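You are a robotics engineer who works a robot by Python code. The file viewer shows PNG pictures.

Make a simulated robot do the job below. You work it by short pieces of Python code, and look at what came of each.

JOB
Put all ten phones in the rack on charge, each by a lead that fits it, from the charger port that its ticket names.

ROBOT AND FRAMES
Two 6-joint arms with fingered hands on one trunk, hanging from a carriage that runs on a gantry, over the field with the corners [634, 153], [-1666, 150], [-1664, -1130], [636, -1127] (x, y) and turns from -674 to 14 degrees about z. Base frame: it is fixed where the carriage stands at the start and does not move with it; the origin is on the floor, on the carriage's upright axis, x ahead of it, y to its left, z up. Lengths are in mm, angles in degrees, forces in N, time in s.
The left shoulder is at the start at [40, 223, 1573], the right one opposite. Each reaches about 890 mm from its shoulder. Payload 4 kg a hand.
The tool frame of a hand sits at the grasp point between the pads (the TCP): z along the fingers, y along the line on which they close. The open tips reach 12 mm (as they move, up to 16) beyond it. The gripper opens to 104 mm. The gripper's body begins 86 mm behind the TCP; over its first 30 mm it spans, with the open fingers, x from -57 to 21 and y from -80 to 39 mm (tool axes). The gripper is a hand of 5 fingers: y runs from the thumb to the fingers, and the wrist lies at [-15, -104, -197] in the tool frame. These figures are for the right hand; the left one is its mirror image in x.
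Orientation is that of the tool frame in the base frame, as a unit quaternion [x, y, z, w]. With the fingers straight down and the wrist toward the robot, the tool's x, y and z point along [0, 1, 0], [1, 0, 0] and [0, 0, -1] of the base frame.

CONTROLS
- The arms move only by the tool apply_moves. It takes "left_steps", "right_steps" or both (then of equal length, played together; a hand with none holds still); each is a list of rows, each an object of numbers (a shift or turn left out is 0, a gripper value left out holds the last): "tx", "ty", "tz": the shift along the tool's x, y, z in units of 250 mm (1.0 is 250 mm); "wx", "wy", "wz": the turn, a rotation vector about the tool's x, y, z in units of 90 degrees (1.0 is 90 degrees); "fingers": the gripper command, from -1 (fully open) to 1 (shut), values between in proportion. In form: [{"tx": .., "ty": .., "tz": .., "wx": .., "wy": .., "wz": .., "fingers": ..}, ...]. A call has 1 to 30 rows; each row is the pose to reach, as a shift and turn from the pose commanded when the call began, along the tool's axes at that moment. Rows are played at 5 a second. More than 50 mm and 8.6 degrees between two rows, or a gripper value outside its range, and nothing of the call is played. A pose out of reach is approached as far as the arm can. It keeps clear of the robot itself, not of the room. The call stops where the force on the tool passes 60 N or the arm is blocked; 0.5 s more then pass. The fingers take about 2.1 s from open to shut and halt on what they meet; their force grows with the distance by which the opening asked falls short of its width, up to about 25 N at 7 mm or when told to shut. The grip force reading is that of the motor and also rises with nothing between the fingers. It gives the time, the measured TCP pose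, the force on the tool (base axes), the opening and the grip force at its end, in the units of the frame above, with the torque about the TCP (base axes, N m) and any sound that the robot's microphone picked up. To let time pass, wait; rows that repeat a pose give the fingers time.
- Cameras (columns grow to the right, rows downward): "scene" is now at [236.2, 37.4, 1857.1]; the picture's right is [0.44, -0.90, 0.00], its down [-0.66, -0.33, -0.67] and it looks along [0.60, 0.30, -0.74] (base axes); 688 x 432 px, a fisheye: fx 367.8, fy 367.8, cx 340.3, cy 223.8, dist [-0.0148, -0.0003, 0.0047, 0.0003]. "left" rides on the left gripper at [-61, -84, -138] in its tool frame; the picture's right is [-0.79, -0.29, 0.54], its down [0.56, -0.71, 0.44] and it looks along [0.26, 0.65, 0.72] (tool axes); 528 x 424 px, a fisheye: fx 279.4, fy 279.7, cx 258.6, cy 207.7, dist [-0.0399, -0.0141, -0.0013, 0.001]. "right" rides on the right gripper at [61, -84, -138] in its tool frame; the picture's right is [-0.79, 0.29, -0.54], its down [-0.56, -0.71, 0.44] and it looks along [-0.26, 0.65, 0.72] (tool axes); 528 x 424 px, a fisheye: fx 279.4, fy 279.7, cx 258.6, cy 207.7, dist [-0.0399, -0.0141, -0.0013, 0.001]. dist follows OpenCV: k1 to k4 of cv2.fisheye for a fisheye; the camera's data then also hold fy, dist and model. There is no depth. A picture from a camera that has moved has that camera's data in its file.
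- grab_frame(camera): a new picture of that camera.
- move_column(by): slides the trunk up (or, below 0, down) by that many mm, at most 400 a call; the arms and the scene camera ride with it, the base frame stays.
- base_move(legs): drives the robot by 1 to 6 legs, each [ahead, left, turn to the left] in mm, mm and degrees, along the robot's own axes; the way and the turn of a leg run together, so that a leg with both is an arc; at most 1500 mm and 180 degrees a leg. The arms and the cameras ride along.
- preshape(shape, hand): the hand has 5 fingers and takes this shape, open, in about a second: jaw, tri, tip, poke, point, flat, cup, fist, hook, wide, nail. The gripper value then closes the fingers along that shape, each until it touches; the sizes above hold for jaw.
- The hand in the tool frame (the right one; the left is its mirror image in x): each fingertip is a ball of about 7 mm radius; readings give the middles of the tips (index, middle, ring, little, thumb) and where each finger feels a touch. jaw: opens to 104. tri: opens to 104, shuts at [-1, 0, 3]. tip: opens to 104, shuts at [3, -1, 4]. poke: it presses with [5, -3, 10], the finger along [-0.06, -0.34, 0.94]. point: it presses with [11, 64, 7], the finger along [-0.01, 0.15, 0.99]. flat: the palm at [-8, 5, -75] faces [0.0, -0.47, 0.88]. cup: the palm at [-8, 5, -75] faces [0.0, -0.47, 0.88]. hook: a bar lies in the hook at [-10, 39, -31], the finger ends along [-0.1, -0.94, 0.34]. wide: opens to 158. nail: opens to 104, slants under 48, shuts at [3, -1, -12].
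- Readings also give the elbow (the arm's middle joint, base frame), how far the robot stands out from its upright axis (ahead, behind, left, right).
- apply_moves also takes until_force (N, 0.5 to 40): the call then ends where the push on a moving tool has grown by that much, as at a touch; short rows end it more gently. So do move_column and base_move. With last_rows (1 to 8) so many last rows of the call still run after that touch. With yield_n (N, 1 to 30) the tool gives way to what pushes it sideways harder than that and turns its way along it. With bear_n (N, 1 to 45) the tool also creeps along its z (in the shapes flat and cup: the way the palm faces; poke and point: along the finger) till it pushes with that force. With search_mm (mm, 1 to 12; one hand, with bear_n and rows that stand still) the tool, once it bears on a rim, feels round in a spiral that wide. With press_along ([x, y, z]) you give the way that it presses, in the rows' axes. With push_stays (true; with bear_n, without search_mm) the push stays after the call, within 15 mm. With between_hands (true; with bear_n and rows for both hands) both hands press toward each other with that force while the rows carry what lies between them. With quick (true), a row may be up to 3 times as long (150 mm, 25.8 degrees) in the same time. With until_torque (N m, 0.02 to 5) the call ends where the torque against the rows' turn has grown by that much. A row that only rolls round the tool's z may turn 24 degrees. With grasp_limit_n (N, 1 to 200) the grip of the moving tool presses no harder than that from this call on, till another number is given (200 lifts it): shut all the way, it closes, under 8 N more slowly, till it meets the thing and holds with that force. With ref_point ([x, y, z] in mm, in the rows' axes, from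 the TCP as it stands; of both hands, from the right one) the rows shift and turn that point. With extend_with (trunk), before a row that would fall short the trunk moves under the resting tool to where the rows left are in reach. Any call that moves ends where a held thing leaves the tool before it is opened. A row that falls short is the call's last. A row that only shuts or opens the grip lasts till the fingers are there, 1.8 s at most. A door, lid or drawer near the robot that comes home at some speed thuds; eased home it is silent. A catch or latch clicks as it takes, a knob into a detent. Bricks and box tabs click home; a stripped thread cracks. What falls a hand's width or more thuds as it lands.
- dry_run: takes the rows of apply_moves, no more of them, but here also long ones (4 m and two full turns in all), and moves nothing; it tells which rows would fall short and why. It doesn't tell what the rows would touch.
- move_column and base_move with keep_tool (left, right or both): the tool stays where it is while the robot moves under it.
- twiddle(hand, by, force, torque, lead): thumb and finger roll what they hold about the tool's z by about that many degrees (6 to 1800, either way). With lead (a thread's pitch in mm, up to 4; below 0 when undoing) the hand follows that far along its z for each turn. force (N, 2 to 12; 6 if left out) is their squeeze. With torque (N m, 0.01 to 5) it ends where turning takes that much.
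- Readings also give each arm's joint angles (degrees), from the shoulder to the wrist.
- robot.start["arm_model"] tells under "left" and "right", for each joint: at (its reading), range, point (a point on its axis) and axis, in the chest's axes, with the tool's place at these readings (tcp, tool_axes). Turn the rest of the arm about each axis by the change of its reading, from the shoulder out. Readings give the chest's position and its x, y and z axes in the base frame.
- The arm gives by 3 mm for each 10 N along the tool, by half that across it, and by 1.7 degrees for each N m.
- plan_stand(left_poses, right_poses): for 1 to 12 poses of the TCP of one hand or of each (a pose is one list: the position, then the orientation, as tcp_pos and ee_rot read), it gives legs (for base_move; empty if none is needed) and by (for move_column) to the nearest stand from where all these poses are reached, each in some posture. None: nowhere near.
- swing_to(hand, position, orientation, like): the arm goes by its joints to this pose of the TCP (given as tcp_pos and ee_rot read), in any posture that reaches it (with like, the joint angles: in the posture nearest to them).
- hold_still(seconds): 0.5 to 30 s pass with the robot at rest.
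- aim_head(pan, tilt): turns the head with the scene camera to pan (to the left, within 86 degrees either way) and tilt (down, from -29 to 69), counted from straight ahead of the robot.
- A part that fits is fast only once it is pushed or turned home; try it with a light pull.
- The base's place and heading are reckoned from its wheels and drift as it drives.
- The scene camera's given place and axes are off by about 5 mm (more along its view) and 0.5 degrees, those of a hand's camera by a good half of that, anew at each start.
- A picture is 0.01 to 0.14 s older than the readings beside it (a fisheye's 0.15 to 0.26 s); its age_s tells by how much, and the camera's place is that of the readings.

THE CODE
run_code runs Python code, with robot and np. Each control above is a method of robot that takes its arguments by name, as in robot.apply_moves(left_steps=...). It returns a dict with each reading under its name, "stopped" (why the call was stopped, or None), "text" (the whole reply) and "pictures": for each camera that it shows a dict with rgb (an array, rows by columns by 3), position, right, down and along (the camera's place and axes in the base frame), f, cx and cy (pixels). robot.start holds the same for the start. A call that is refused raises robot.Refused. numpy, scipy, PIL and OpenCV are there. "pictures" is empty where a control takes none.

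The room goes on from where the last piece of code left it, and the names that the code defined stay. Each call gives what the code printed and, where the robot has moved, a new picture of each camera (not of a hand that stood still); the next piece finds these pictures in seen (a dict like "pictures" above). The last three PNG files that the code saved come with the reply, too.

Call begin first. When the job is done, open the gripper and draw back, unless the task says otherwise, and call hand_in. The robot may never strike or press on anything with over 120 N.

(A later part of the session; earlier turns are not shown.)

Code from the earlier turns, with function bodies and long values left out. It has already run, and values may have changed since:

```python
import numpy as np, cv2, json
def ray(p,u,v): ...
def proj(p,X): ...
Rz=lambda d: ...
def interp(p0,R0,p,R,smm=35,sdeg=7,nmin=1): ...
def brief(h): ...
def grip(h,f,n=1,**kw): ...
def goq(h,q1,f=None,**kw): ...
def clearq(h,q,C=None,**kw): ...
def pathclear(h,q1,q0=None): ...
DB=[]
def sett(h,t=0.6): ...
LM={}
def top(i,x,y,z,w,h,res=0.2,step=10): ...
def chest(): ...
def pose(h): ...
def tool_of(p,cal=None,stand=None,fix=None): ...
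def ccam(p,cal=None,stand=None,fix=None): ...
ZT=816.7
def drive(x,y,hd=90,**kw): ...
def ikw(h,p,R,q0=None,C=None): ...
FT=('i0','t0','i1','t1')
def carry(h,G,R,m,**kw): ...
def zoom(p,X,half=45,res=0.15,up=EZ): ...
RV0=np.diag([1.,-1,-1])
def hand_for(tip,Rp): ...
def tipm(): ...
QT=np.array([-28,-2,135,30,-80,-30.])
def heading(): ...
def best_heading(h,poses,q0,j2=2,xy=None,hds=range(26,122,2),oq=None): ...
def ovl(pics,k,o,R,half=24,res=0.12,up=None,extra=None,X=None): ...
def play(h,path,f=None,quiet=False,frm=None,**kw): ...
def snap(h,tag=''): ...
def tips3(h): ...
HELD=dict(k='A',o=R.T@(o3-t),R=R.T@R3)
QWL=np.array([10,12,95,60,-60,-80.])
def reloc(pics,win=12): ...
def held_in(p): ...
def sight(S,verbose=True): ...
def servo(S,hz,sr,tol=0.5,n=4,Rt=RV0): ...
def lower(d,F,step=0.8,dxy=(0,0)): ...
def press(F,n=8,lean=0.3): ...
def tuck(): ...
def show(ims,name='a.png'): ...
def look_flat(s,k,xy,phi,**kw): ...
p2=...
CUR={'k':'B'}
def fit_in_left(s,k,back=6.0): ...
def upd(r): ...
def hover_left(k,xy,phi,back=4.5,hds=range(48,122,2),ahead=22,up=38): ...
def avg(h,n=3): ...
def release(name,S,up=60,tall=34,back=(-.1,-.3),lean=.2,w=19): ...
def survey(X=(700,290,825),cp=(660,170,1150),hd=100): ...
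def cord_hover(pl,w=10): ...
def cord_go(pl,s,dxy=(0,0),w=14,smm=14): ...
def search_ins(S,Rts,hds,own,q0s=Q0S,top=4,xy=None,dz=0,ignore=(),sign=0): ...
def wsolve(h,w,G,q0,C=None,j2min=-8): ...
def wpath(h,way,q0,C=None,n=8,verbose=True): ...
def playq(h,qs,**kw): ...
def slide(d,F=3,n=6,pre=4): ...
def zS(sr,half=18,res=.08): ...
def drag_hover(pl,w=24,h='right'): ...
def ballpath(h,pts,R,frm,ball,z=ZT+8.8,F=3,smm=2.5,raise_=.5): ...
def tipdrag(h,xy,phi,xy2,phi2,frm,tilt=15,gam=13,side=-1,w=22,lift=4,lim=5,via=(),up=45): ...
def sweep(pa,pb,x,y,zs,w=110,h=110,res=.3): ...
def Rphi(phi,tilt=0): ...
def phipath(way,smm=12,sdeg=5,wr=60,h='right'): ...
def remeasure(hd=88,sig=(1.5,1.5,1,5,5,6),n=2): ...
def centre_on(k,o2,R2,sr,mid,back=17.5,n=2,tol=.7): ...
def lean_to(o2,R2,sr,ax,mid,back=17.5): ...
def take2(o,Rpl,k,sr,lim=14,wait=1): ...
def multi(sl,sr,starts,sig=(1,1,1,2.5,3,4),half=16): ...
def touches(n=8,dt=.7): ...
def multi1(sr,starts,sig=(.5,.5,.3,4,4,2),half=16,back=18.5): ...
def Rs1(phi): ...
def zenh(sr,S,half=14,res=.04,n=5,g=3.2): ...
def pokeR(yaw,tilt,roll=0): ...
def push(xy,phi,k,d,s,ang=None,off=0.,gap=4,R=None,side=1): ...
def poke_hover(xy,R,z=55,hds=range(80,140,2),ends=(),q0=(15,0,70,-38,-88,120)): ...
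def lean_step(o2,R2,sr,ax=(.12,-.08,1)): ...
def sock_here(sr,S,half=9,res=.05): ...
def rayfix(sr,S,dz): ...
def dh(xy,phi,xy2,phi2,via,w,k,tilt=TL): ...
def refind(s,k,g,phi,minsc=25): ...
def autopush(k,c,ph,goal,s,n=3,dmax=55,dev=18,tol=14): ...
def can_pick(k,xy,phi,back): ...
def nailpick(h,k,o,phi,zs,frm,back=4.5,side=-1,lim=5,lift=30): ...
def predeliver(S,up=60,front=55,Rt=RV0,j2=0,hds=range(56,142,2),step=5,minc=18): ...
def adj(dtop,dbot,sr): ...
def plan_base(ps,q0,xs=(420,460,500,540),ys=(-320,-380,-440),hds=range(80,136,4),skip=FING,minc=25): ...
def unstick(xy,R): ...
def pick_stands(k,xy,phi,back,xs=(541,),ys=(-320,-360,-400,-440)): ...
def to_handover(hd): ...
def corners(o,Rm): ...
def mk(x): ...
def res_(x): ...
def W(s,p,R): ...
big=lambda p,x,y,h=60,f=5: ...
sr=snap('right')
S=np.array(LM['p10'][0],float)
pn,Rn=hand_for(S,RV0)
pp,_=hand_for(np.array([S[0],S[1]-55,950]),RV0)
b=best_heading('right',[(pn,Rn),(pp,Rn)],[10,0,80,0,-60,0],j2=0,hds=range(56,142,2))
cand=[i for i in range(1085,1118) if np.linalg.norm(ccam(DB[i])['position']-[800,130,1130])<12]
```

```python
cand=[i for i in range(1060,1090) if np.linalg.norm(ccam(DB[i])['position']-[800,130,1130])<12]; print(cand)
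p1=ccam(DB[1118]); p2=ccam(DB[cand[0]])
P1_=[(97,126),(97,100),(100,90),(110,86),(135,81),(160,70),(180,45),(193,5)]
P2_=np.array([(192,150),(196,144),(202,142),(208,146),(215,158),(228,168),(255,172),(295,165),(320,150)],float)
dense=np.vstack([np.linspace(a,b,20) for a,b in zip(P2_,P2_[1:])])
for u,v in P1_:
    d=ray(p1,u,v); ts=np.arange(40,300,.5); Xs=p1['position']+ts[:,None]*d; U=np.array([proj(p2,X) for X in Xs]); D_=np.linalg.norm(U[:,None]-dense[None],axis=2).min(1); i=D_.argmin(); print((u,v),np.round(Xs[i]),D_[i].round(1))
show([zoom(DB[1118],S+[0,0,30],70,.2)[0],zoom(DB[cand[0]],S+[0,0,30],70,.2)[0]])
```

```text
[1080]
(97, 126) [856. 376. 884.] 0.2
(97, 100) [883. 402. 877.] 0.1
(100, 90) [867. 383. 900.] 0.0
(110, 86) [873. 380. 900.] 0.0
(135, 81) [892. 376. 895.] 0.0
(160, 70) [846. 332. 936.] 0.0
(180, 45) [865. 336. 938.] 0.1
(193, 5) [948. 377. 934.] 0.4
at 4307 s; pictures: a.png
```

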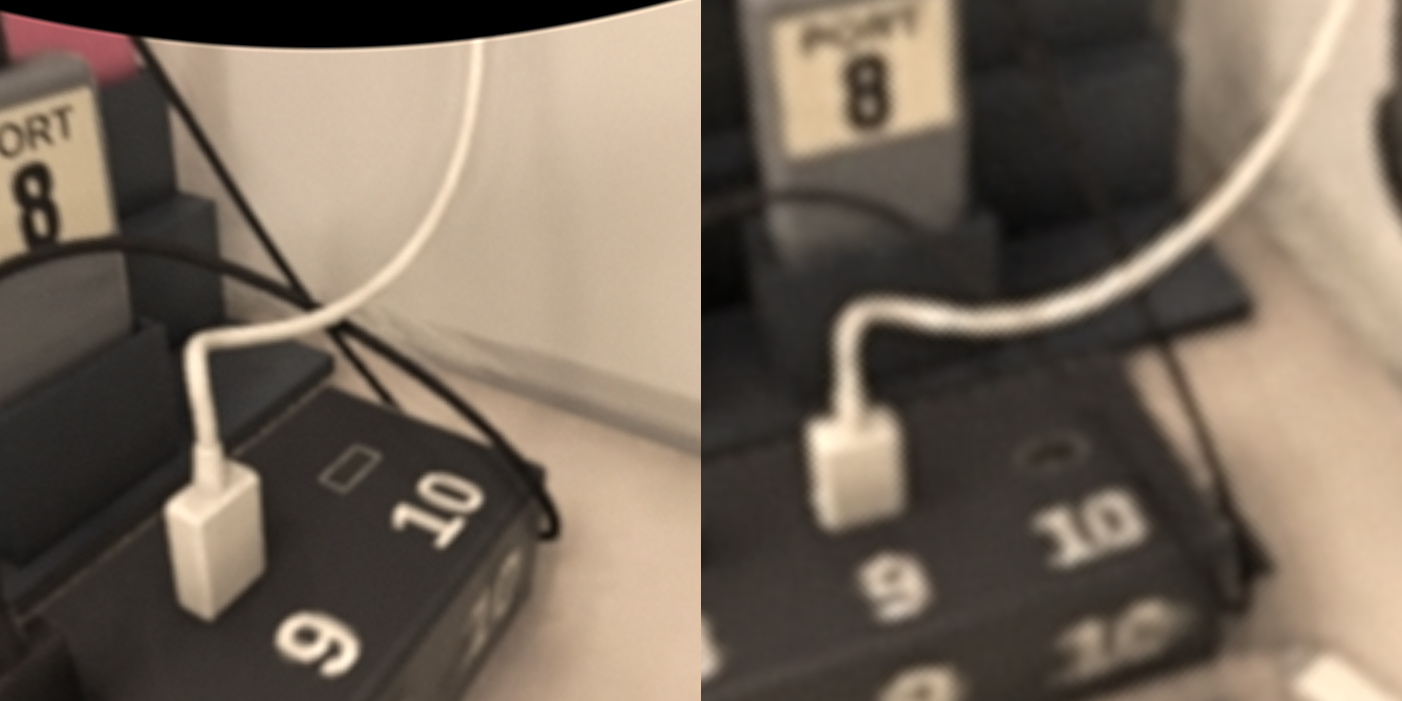

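```python
sr,Rn=predeliver(S,up=60,front=60,step=5)
res=multi1(sr,[((0,0,0),0,0,0),((0,0,0),3,0,0),((0,0,0),-3,0,0),((0,0,0),0,3,0),((0,0,0),0,-3,0)])
print(HELD)
```

```text
heading (np.float64(3.9999999999999987), 86, array([ 30.,   2.,  77.,  -3., -68., -12.])) [(18, 'ph8', 'i2'), (26, 'B8', 'i2'), (36, 'A9', 'm'), (42, 'rack', 'm')]
 plan [[815, 205, 961], [855, 182, 961], [830, 241, 966], [873, 216, 966], [846, 276, 972], [891, 250, 972], [861, 311, 977], [909, 284, 977], [893, 314, 980]] (38, 'side', 'l') 391 j2 2
stand [-0.1  -0.71  0.02] n [9] rms 0.32
right: p=[894.64 312.36 978.08] F=[0.6, -0.1, -0.8] w=0.0 gf=20.9 q=[ 30.6   1.9  77.5  -3.8 -68.1 -11.7] stop=None ([[6.5, 6.8, 4.2], [-9.8, 5.3, 3.7], [-1.3, -10.5, 3.3]], [[6.0, 4.0, 3.3], [-9.9, 1.9, 4.4], [-1.7, -5.8, 3.3]])
42.8 [ 1.83 -3.17 21.39] [ 0.23 -0.07  0.97] [-0.97 -0.03  0.23] pivot [-2.41 -1.94  3.42]
33.6 [ 0.24 -0.89 21.63] [0.16 0.04 0.99] [-0.99 -0.04  0.16] pivot [-2.64 -1.71  3.38]
43.6 [ 1.96 -3.32 21.34] [ 0.24 -0.08  0.97] [-0.97 -0.03  0.23] pivot [-2.39 -1.92  3.42]
43.1 [ 1.72 -3.13 21.41] [ 0.22 -0.06  0.97] [-0.97 -0.03  0.22] pivot [-2.41 -1.95  3.41]
42.5 [ 2.01 -3.25 21.35] [ 0.24 -0.07  0.97] [-0.97 -0.03  0.24] pivot [-2.39 -1.95  3.43]
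{'k': 'A', 'o': array([ 1.74, -2.29, 21.48]), 'R': array([[-0.98,  0.05,  0.21],
       [-0.06, -1.  , -0.02],
       [ 0.21, -0.04,  0.98]])}
at 4320 s; pictures: scene, right, left
```

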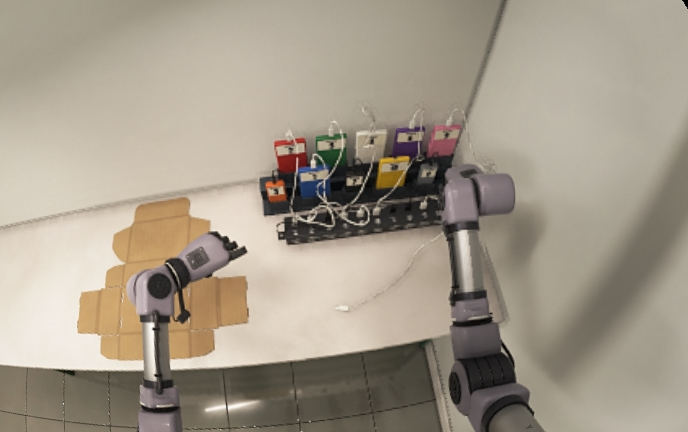

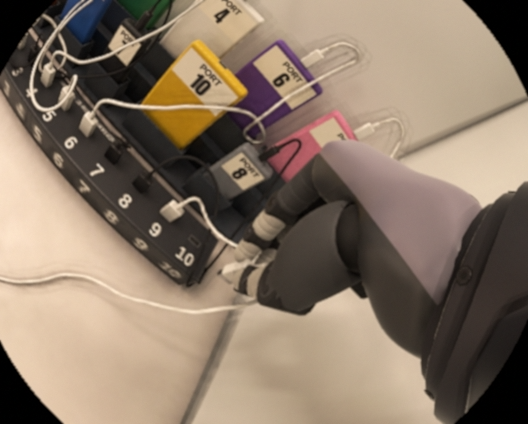

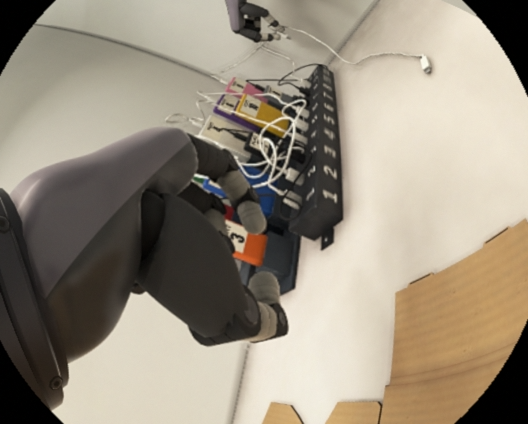

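```python
HELD.update(o=res[0][0],R=res[0][1])
pn,Rn=hand_for(S,RV0)
carry('right',S+[0,-45,35],Rn,tipm(),until_force=4); carry('right',S+[0,-28,12],Rn,tipm(),until_force=4)
sr,e=sight(S); print(brief('right'),tips3('right'))
res=multi1(sr,[((0,0,0),0,0,0),((0,0,0),-2,0,2),((0,0,0),0,3,0)])
```

```text
tip-socket [  0.01 -28.53  12.99] tilt [ 0.17 -0.24 -0.18]
right: p=[891.55 347.48 901.93] F=[0.2, -0.4, -0.1] w=0.0 gf=20.1 q=[ 34.4   0.6  54.9  -9.1 -47.   -6.1] stop=None ([[6.5, 6.8, 4.2], [-9.8, 5.3, 3.7], [-1.3, -10.5, 3.3]], [[6.6, 3.3, 3.8], [-9.1, 1.7, 3.9], [-0.2, -6.6, 2.8]])
53.6 [ 2.51 -3.64 21.19] [ 0.26 -0.09  0.96] [-0.96  0.    0.27] pivot [-2.39 -1.98  3.43]
52.9 [ 2.49 -3.73 21.19] [ 0.26 -0.09  0.96] [-0.96 -0.03  0.26] pivot [-2.41 -2.04  3.44]
52.8 [ 2.34 -3.53 21.27] [ 0.25 -0.08  0.96] [-0.97 -0.    0.25] pivot [-2.34 -1.99  3.43]
at 4325 s; pictures: scene, right, a.png
```

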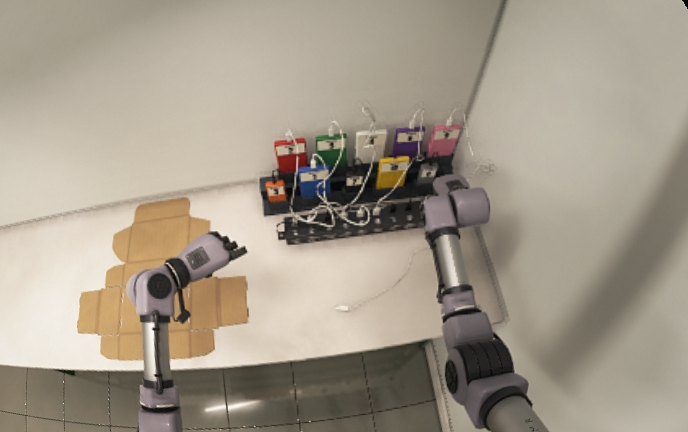

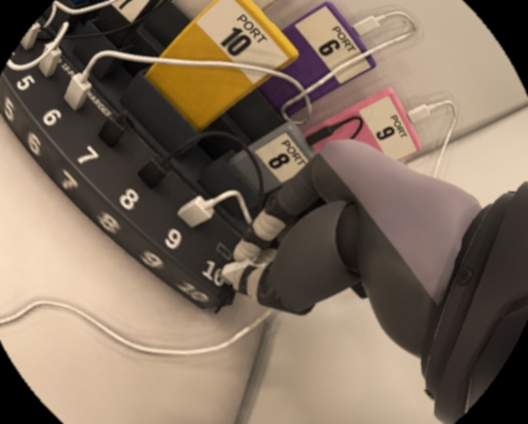

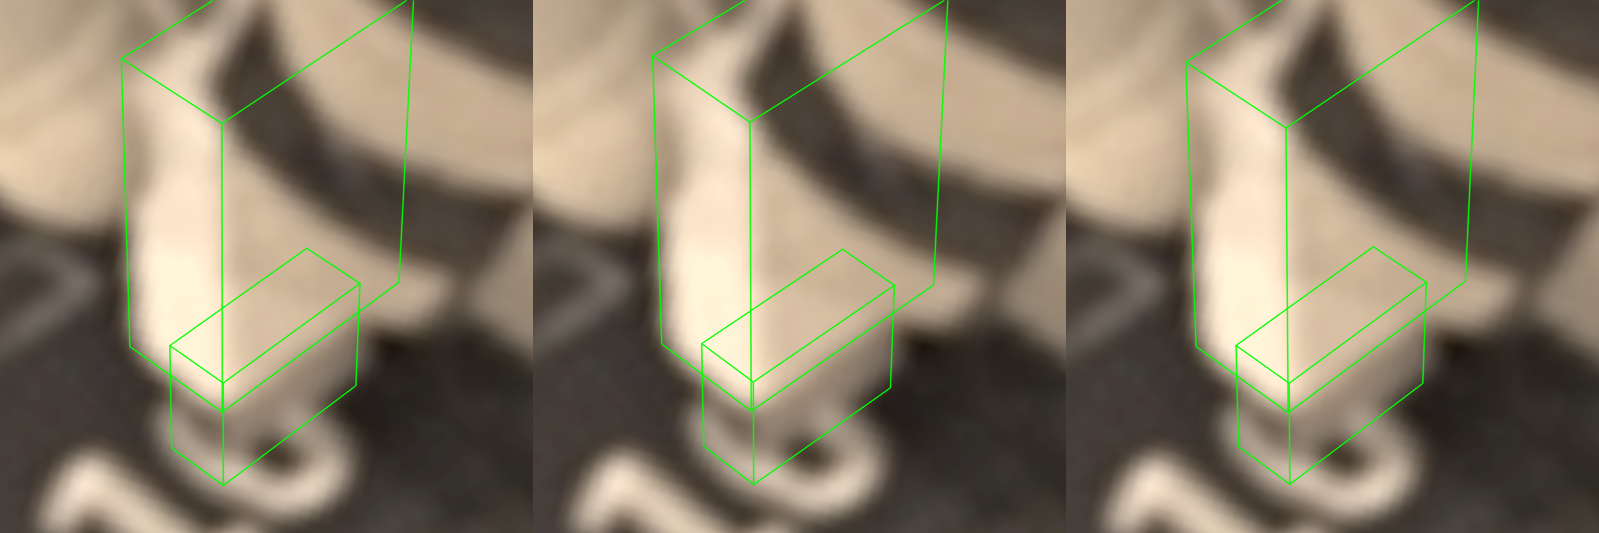

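```python
HELD.update(o=res[2][0],R=res[2][1]@Rz(1.5))
pn,Rn=hand_for(S+[0,-11,9],RV0); t,R=tool_of(sr)
play('right',interp(t,R,pn,Rn,smm=3)+[(pn,Rn)],frm=(t,R),until_force=3)
sr,e=sight(S); print(brief('right'),tips3('right'))
res=multi1(sr,[((0,0,0),0,0,0),((0,0,0),-2,0,2),((0,0,0),0,3,0)])
```

```text
tip-socket [ -0.3  -10.56   8.88] tilt [-0.03  0.09  0.01]
right: p=[893.43 364.73 898.67] F=[0.5, -0.7, 0.0] w=0.0 gf=19.6 q=[ 38.3   0.1  46.6 -11.8 -41.8  -4.2] stop=None ([[6.5, 6.8, 4.2], [-9.8, 5.3, 3.7], [-1.3, -10.5, 3.3]], [[6.3, 3.3, 4.1], [-10.4, 1.9, 3.8], [-1.0, -5.8, 3.2]])
57.9 [ 2.26 -3.56 21.29] [ 0.25 -0.08  0.96] [-0.97  0.    0.25] pivot [-2.38 -2.01  3.44]
55.2 [ 2.05 -3.65 21.33] [ 0.24 -0.09  0.97] [-0.97 -0.03  0.24] pivot [-2.43 -2.05  3.45]
57.5 [ 2.02 -3.5  21.34] [ 0.24 -0.08  0.97] [-0.97 -0.    0.24] pivot [-2.39 -2.01  3.44]
at 4327 s; pictures: scene, right, a.png
```

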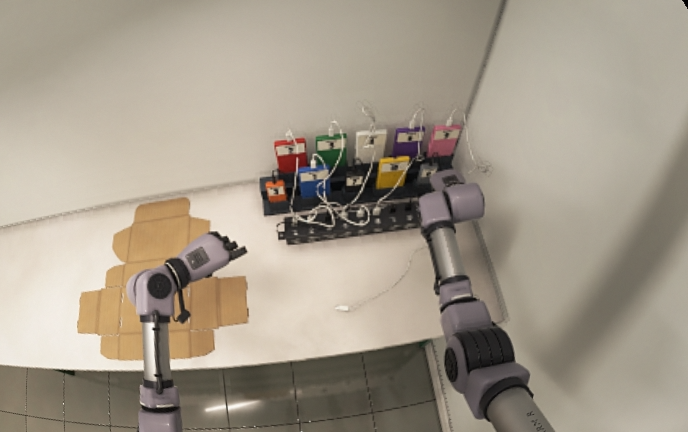

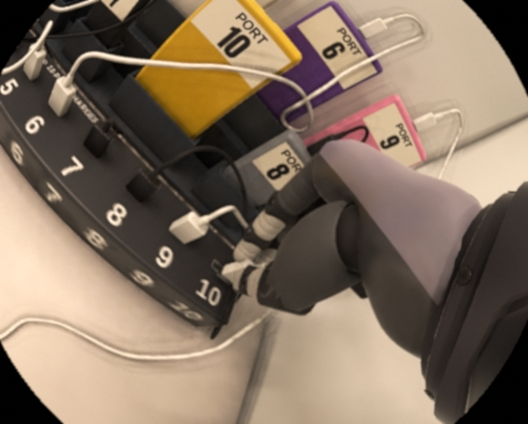

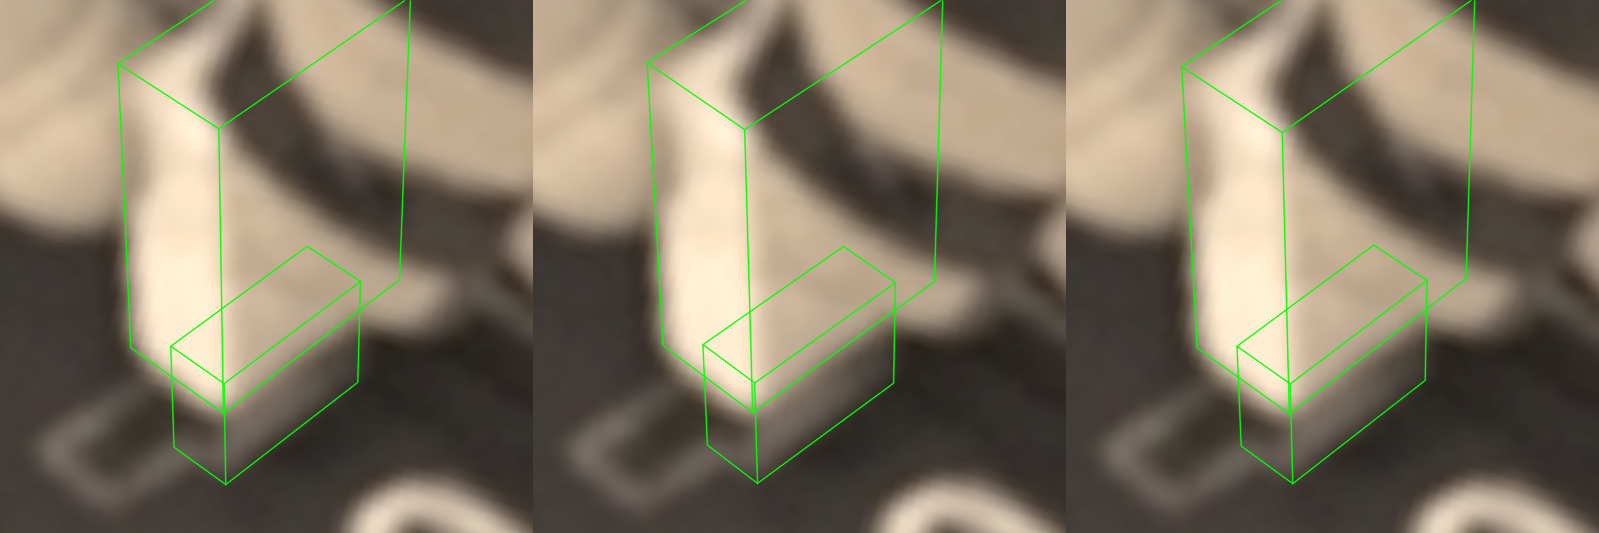

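```python
HELD.update(o=(res[0][0]+res[2][0])/2,R=res[0][1]@Rz(1.))
pn,Rn=hand_for(S+[0,0,5],RV0); t,R=tool_of(sr)
play('right',interp(t,R,pn,Rn,smm=3)+[(pn,Rn)],frm=(t,R),until_force=3)
sr,e=sight(S)
sr=servo(S,3,sr,tol=.5,n=3)
o_,Rp_=held_in(sr); im1=ovl([sr],'A',o_,Rp_,half=20,res=.08,extra=[S])
lower(11,3); sr,e=sight(S); print(brief('right'),tips3('right'))
o_,Rp_=held_in(sr); im2=ovl([sr],'A',o_,Rp_,half=20,res=.08,extra=[S])
show([im1,im2,zenh(sr,S,half=14,res=.056,g=2.5)])
```

```text
tip-socket [-0.09 -0.47  4.68] tilt [-0.08 -0.09  0.07]
 tip-socket [-0.11  0.55  3.75] tilt [-0.07 -0.08  0.08]
 tip-socket [1.05 0.67 2.69] tilt [ 0.43 -0.14 -0.39]
 tip-socket [-0.25 -0.63  2.52] tilt [-0.07 -0.05  0.1 ]
 lower [-1.7  -0.52 -2.89] F [-0.4, -0.6, -0.2] ['stopped in row 8 (right hand): the force on the tool changed by as much as was asked; the '] {}
 tip-socket [-0.52 -0.32 -0.51] tilt [-0.09 -0.07  0.09]
right: p=[891.21 374.03 888.46] F=[-0.4, 0.3, 0.5] w=0.0 gf=20.3 q=[ 41.9  -0.1  38.  -13.9 -37.1  -1.5] stop=None ([[6.5, 6.8, 4.2], [-9.8, 5.3, 3.7], [-1.1, -10.5, 3.1]], [[6.2, 2.0, 4.4], [-10.1, 2.3, 3.5], [-1.8, -6.6, 3.5]])
at 4335 s; pictures: scene, right, a.png
```

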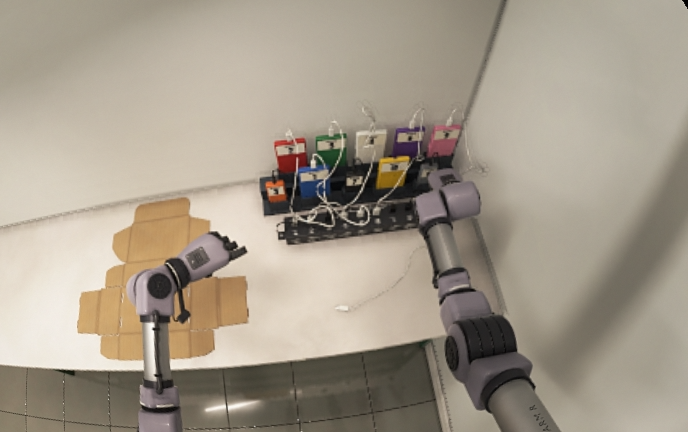

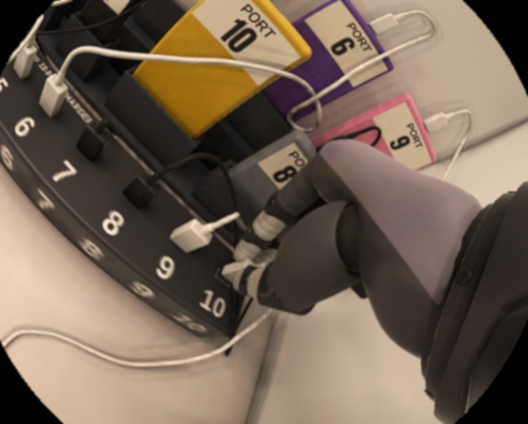

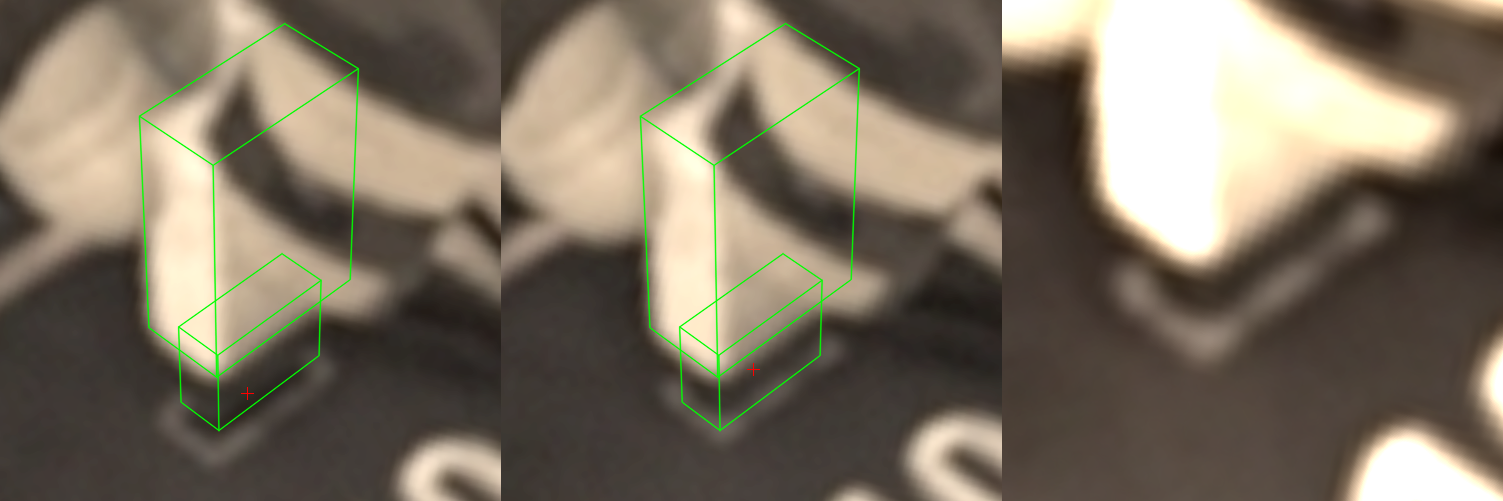

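```python
grip('right',1,2,grasp_limit_n=22)
press(7,n=4,lean=.25); sr,e=sight(S); print(brief('right'),tips3('right'))
o_,Rp_=held_in(sr); im2=ovl([sr],'A',o_,Rp_,half=20,res=.08,extra=[S])
show([im2,zenh(sr,S,half=14,res=.056,g=2.5,n=3)])
```

```text
 press 7 [ 0.4  0.4 -0.9] F [-0.2, -0.3, 6.8] []
 tip-socket [-0.85  0.05 -1.51] tilt [ 0.13 -0.17  0.12]
right: p=[891.51 374.53 887.76] F=[-1.4, -1.2, 7.2] w=0.0 gf=22.6 q=[ 41.7  -0.1  38.  -14.2 -36.7  -1.3] stop=None ([[6.2, 6.6, 4.9], [-9.8, 5.3, 3.7], [-0.8, -10.5, 3.1]], [[5.9, 1.2, 4.1], [-10.3, 1.2, 4.5], [-0.8, -5.4, 3.6]])
at 4337 s; pictures: scene, a.png
```

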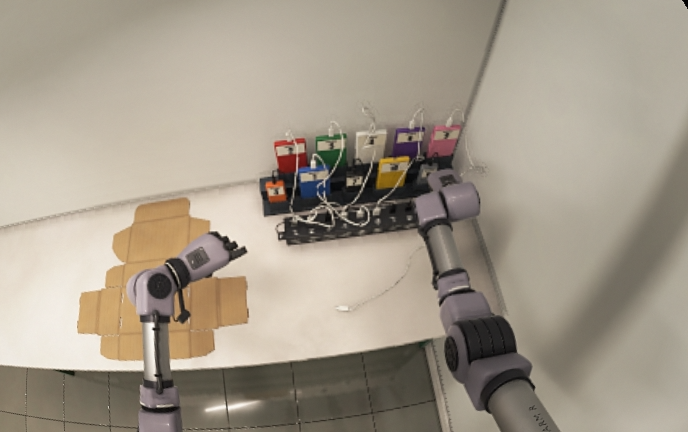

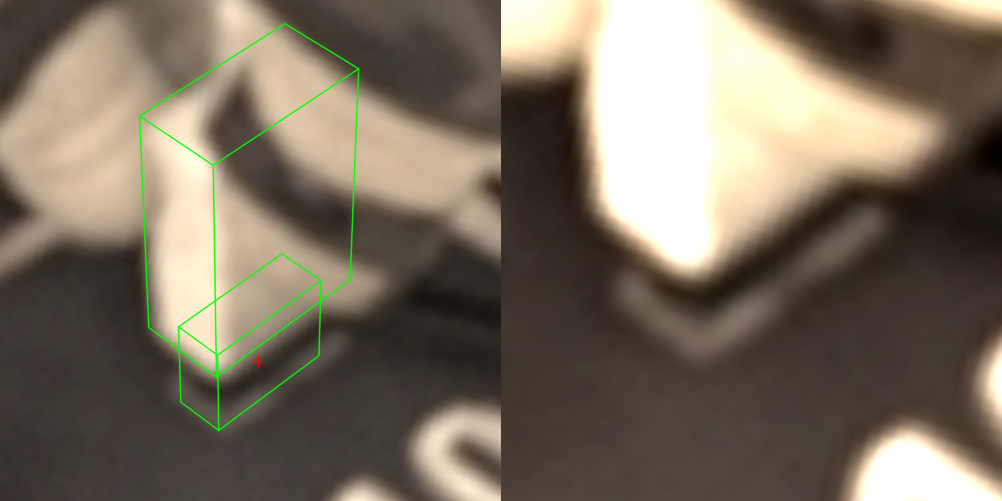

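```python
press(16.5,n=6,lean=.3); sr,e=sight(S); print(brief('right'),tips3('right'))
o_,Rp_=held_in(sr); im2=ovl([sr],'A',o_,Rp_,half=20,res=.08,extra=[S])
show([im2,zenh(sr,S,half=14,res=.056,g=2.5,n=3)])
```

```text
!! heard snap at 4338.4
 press 16.5 [ 0.6  -0.24 -6.8 ] F [-2.3, -1.2, 13.5] ['heard: snap']
 tip-socket [-1.2   0.14 -7.84] tilt [ 0.5  -0.23  0.22]
right: p=[892.01 374.28 880.96] F=[-1.3, -0.1, 13.1] w=0.0 gf=22.0 q=[ 41.6  -0.2  36.6 -14.9 -34.9  -0.6] stop=None ([[6.5, 6.4, 4.9], [-9.8, 5.3, 3.7], [-0.8, -10.5, 3.1]], [[6.0, 2.0, 4.0], [-10.3, 1.3, 3.7], [-0.8, -5.9, 3.0]])
at 4339 s; pictures: scene, right, a.png
```

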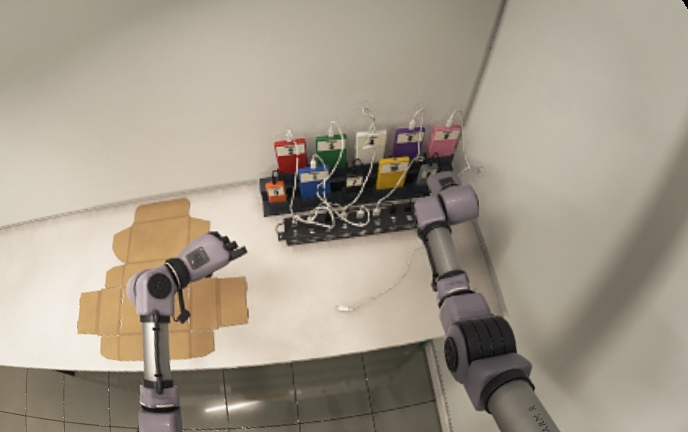

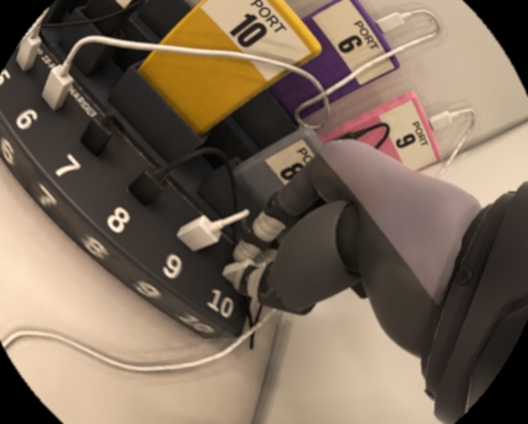

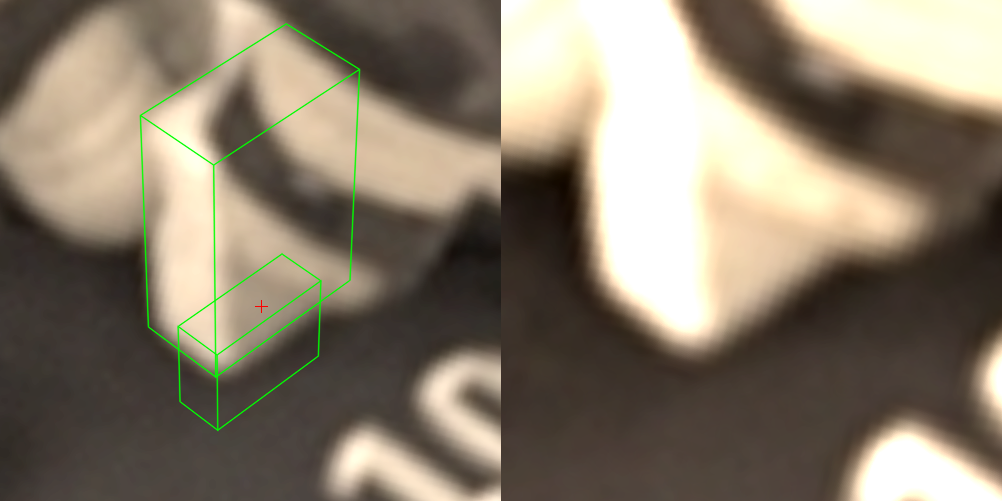

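```python
press(19.5,n=5,lean=.33); sr,e=sight(S); print(brief('right'))
s=release('A10',S,up=70)
show([zoom(s,S+[-15,0,20],55,.15)[0]])
```

```text
press 19.5 [ 0.8   0.79 -1.2 ] F [-1.5, -1.0, 22.0] []
 tip-socket [-0.27  0.77 -9.2 ] tilt [ 0.71 -0.27  0.21]
right: p=[892.81 375.07 879.76] F=[-1.3, -1.3, 20.2] w=0.0 gf=21.9 q=[ 41.6  -0.1  36.1 -15.1 -34.2  -0.3] stop=None
 unloaded [1.  4.4 2.4] 3
 open [1.1, -0.1, 0.3] ([[7.4, 17.2, 3.3], [-10.3, 16.2, 4.1], [0.3, -17.7, 3.1]], None)
right: p=[889.15 359.21 946.68] F=[-0.4, 0.1, -0.5] w=19.6 gf=0.0 q=[ 36.3  -0.4  59.7 -10.8 -52.9  -6.3] stop=None None
at 4351 s; pictures: scene, right, a.png
```

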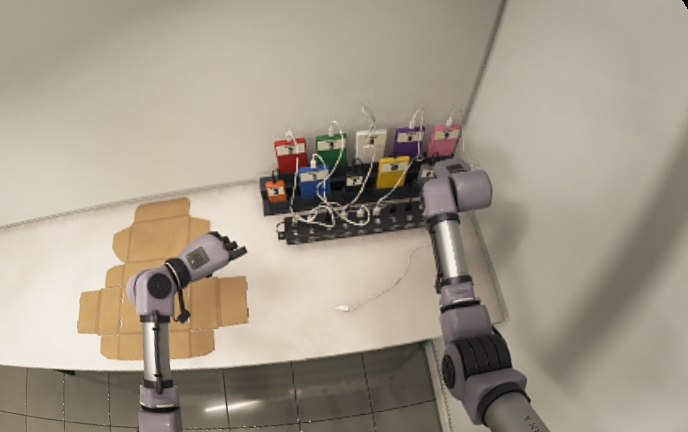

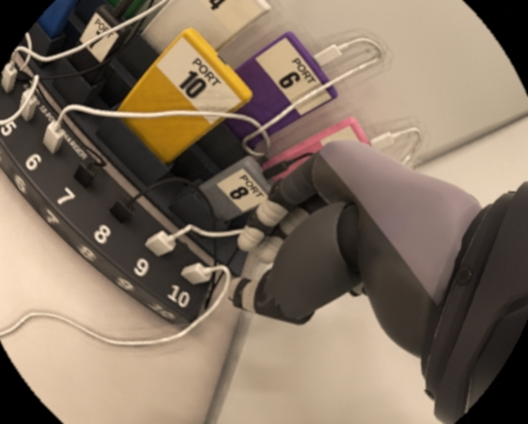

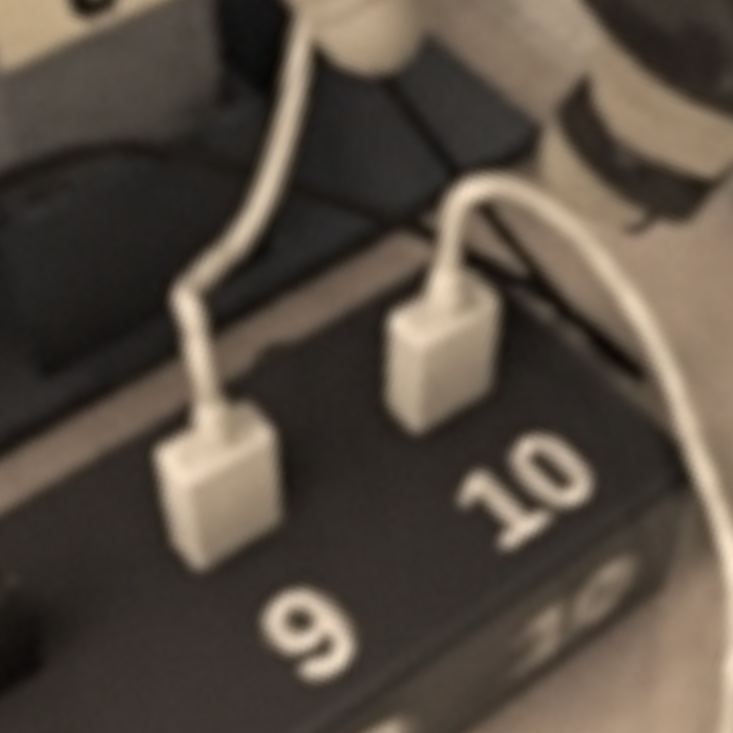

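```python
p,R0=pose('right'); play('right',interp(p,R0,p+[-10,-40,50],R0,smm=12),until_force=4)
s=survey(X=(660,220,825),cp=(660,120,1110),hd=110)
show([top(s,760,230,ZT+3,380,260,res=.45,step=20)])
```

```text
look right q [ -3.  16. 120.  13. -82.  10.] tcp [688. 213. 967.] cam [ 660.  120. 1110.] pix [175. 275.] [(119, 'side', 'el')]
 plan [[900, 204, 998], [656, 306, 998], [688, 213, 967]] (40, 'side', 'l') 371 j2 -2
stand [-1.38 -0.18  0.15] n [8] rms 0.53
at 4362 s; pictures: scene, right, left, a.png
```

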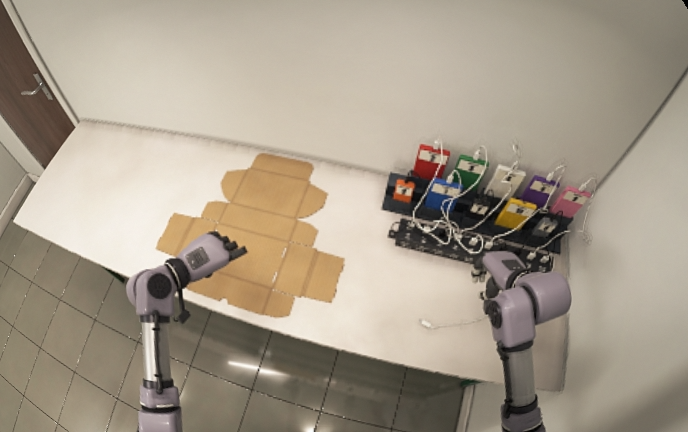

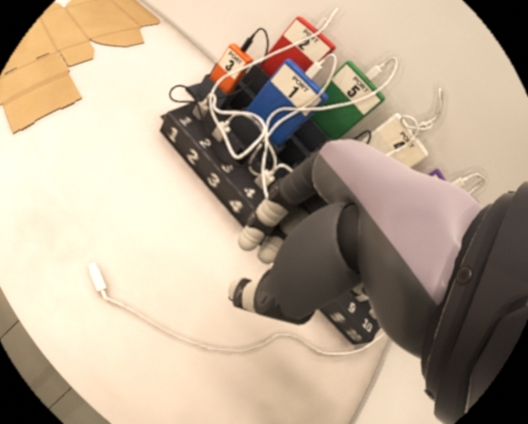

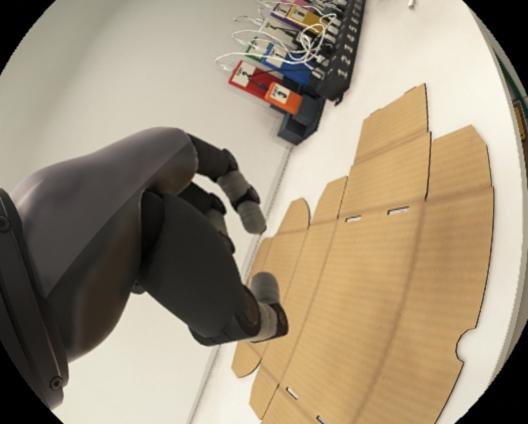

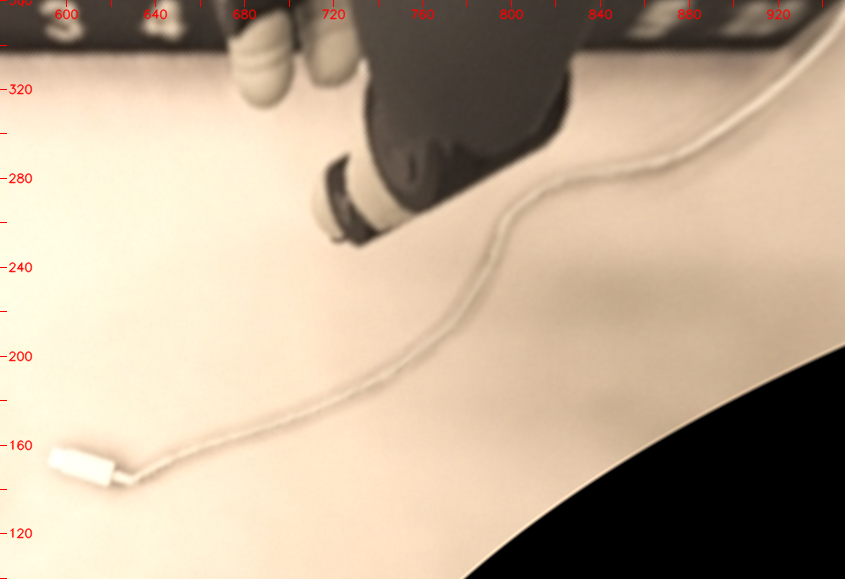

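```python
cC,phC=refind(s,'C',(609,150),158,minsc=8)
pick_stands('C',cC,phC,5.5,ys=(-340,-360,-380,-400))
upd(robot.preshape(shape='tri',hand='right'))
print(pathclear('right',QT)); tuck()
```

```text
found C [609.53 150.01] 163.0 35.9
541 -340 (np.float64(31.105653660142828), 48, array([-12.,  -5., 104., -29., -63.,  42.]))
541 -360 (np.float64(21.019076900470324), 48, array([-10.,  -2., 102., -27., -63.,  43.]))
541 -380 (np.float64(11.578123145359337), 48, array([ -7.,   0., 100., -24., -64.,  43.]))
541 -400 (np.float64(5.945354448668162), 48, array([ -5.,   2.,  97., -22., -64.,  44.]))
[(18, 'table', 'm'), (130, 'chg', 'i2'), (163, 'A3', 'i2')]
(83, 'table', 't0')
at 4365 s; pictures: scene, right
```

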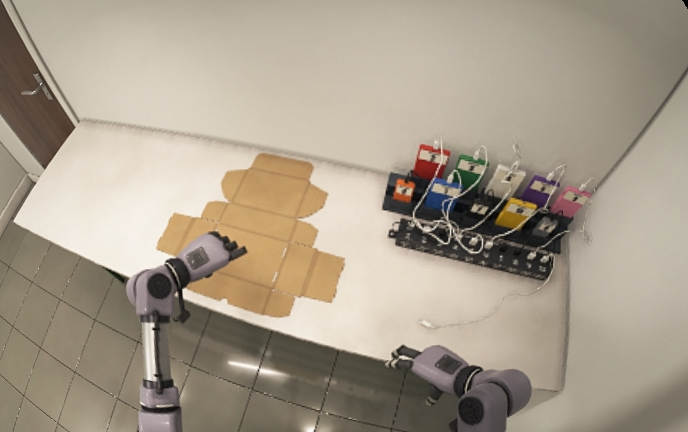

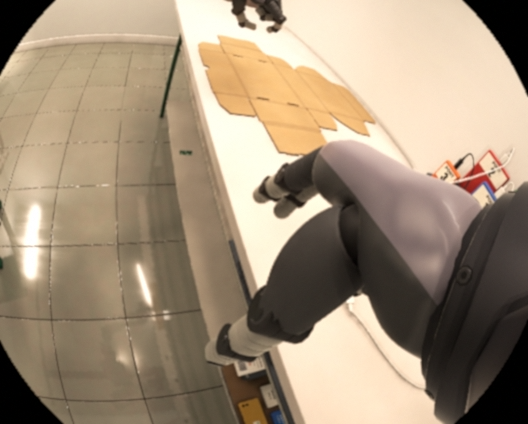

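```python
drive(537,-362,hd=90)
s=hover_left('C',cC,phC,back=5.5)
o,ph,R2=look_flat(s,'C',cC,phC,sig=(3,0,3,0,6,0),minsc=20)
print(o,ph,chest()[0],heading())
```

```text
drive None [ 535.7 -361.8 1382. ] 89.6
 heading (np.float64(22.80796521577112), 48, array([ -9.,  -3., 101., -27., -64.,  43.])) [(18, 'table', 'm'), (130, 'chg', 'i2'), (163, 'A3', 'i2')] [(20, 'table', 'i0'), (128, 'chg', 'i2'), (156, 'A3', 'i2')]
 plan [[294, 171, 938], [499, 222, 938], [421, 163, 918], [615, 170, 918], [579, 160, 894]] (46, 'side', 'wrist') 304 j2 -3
stand [ 2.87 -1.38  0.2 ] n [5] rms 0.53
 flat C [599.18 152.29 820.65] 163.9 [ 0.68 -0.68  0.85] [72.4 72.4 72.4 67.6]
[599.18 152.29 820.65] 163.87832690234063 [ 540.65 -363.05 1382.  ] 48.3134580528382
at 4385 s; pictures: scene, right, left, a.png
```

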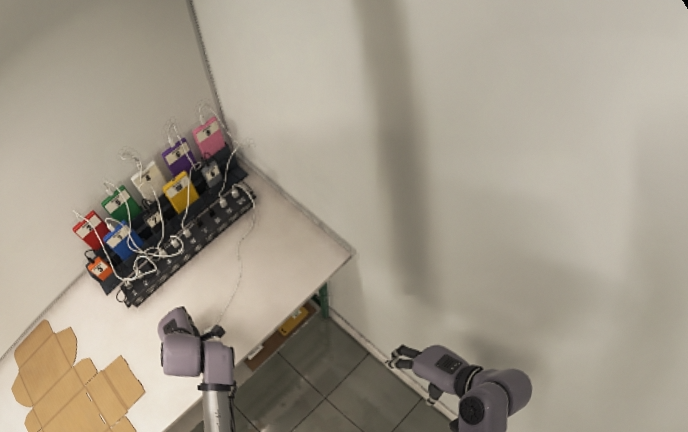

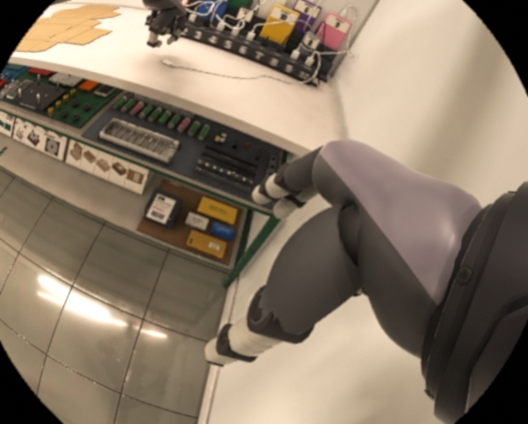

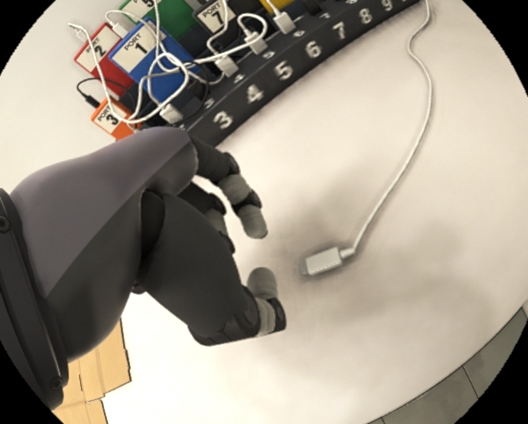

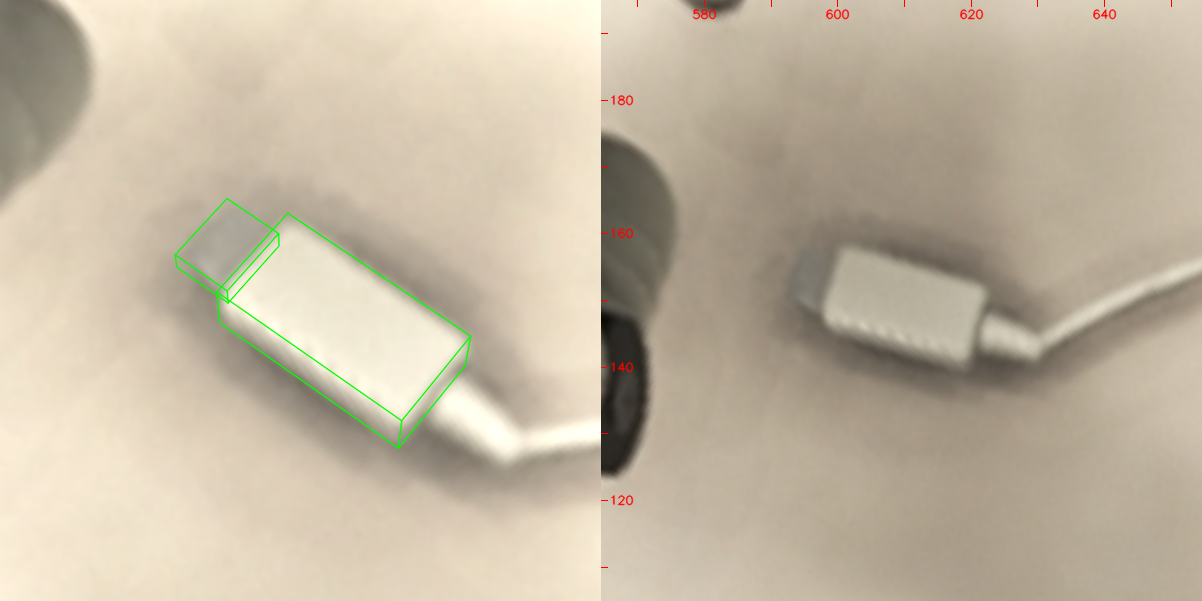

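```python
CUR['k']='C'
s1,s2,s3=nailpick('left','C',o,ph,ZT,tool_of(s),back=5.5)
show([zoom(x,tool_of(x)[0],35,.15)[0] for x in(s1,s2,s3)])
```

```text
down [-0.82  0.77 -0.19] True [None, [-6.3, -12.8, -4.8]]
 plug-mid [-0.21 -1.81] h 7.9 88.9
 plug-mid [ 0.11 -0.39] h 8.4 88.3
 shut 8.4 5.1 ([[-6.9, 8.1, -11.2], [-0.5, -14.3, -14.4]], [[-5.5, 5.3, -8.4], [-1.9, -8.4, -12.4]]) []
 lift 7.7 4.8 ([[-7.3, 9.5, -11.4], [0.0, -12.6, -14.1]], [[-5.2, 4.0, -10.7], [-2.7, -8.3, -11.8]])
at 4401 s; pictures: scene, left, a.png
```

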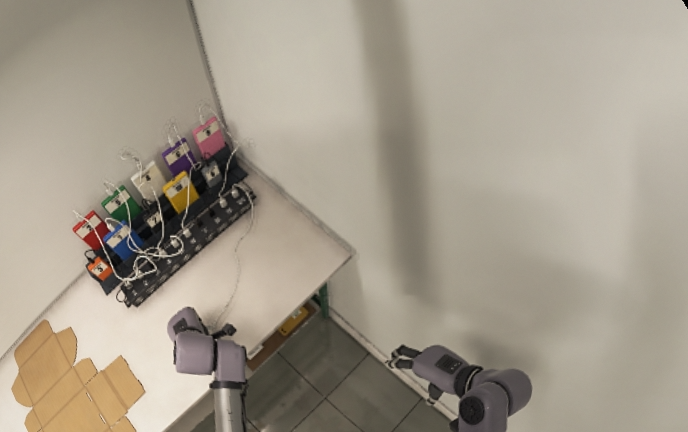

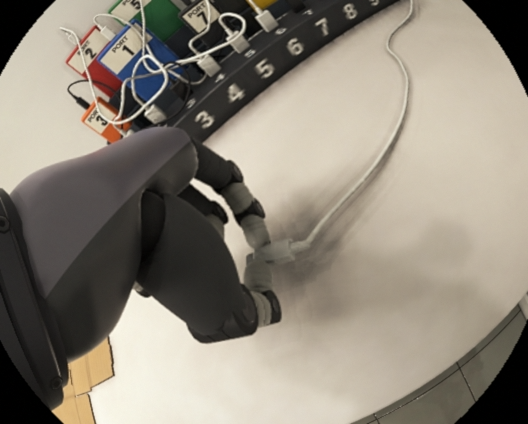

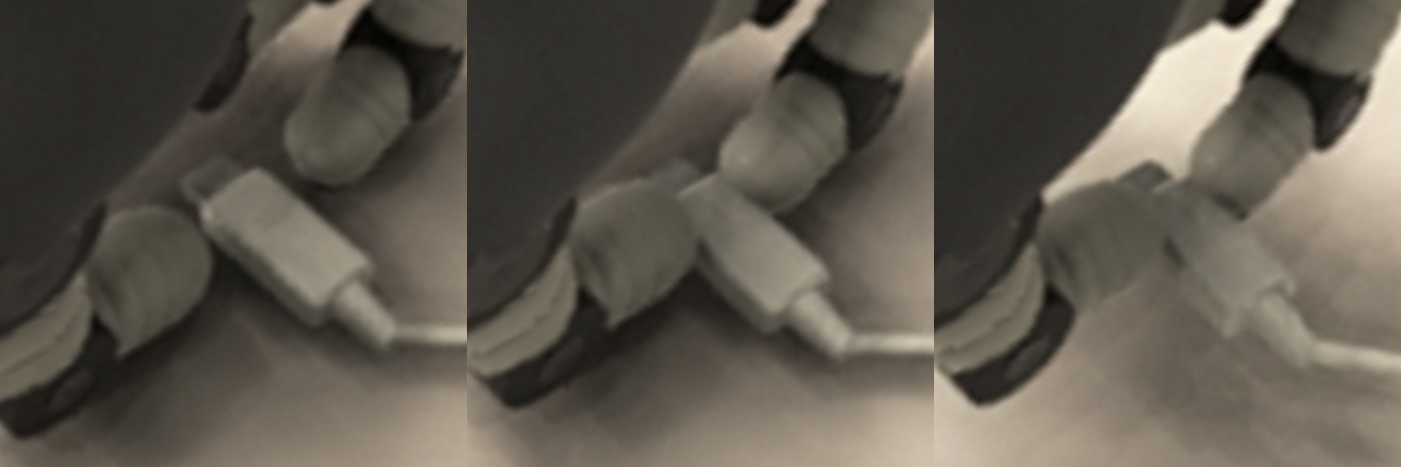

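```python
k='C'
s=to_handover(82); o,Rpl=fit_in_left(s,k,7.); im=ovl([s],k,o,Rpl,30,.117)
show([im],'b.png')
```

```text
plan [[647, 150, 914], [570, 160, 914], [657, 150, 958], [581, 162, 958], [667, 149, 991], [591, 162, 991], [675, 148, 1011], [599, 162, 1011], [641, 156, 1018]] (40, 'side', 'wrist') 159 j2 -7
drive None [ 535.43 -299.57 1382.3 ] 82.0
left: p=[ 635.74  218.47 1017.3 ] F=[0.3, -0.2, 0.4] w=5.8 gf=4.9 q=[   4.4   -7.    79.   126.9  -60.  -149. ] stop=None ([[-7.0, 7.8, -12.4], [-1.4, -12.0, -11.3]], [[-4.9, 3.8, -9.7], [-1.0, -8.0, -9.8]])
stand [ 0.16 -1.63  0.2 ] n [5, 5] rms 0.4
 inleft [ 1.65 -0.22 -4.29 -2.57 -2.73 -0.73] [42.6 41.9 35.2 24.3]
at 4423 s; pictures: scene, right, left, b.png
```

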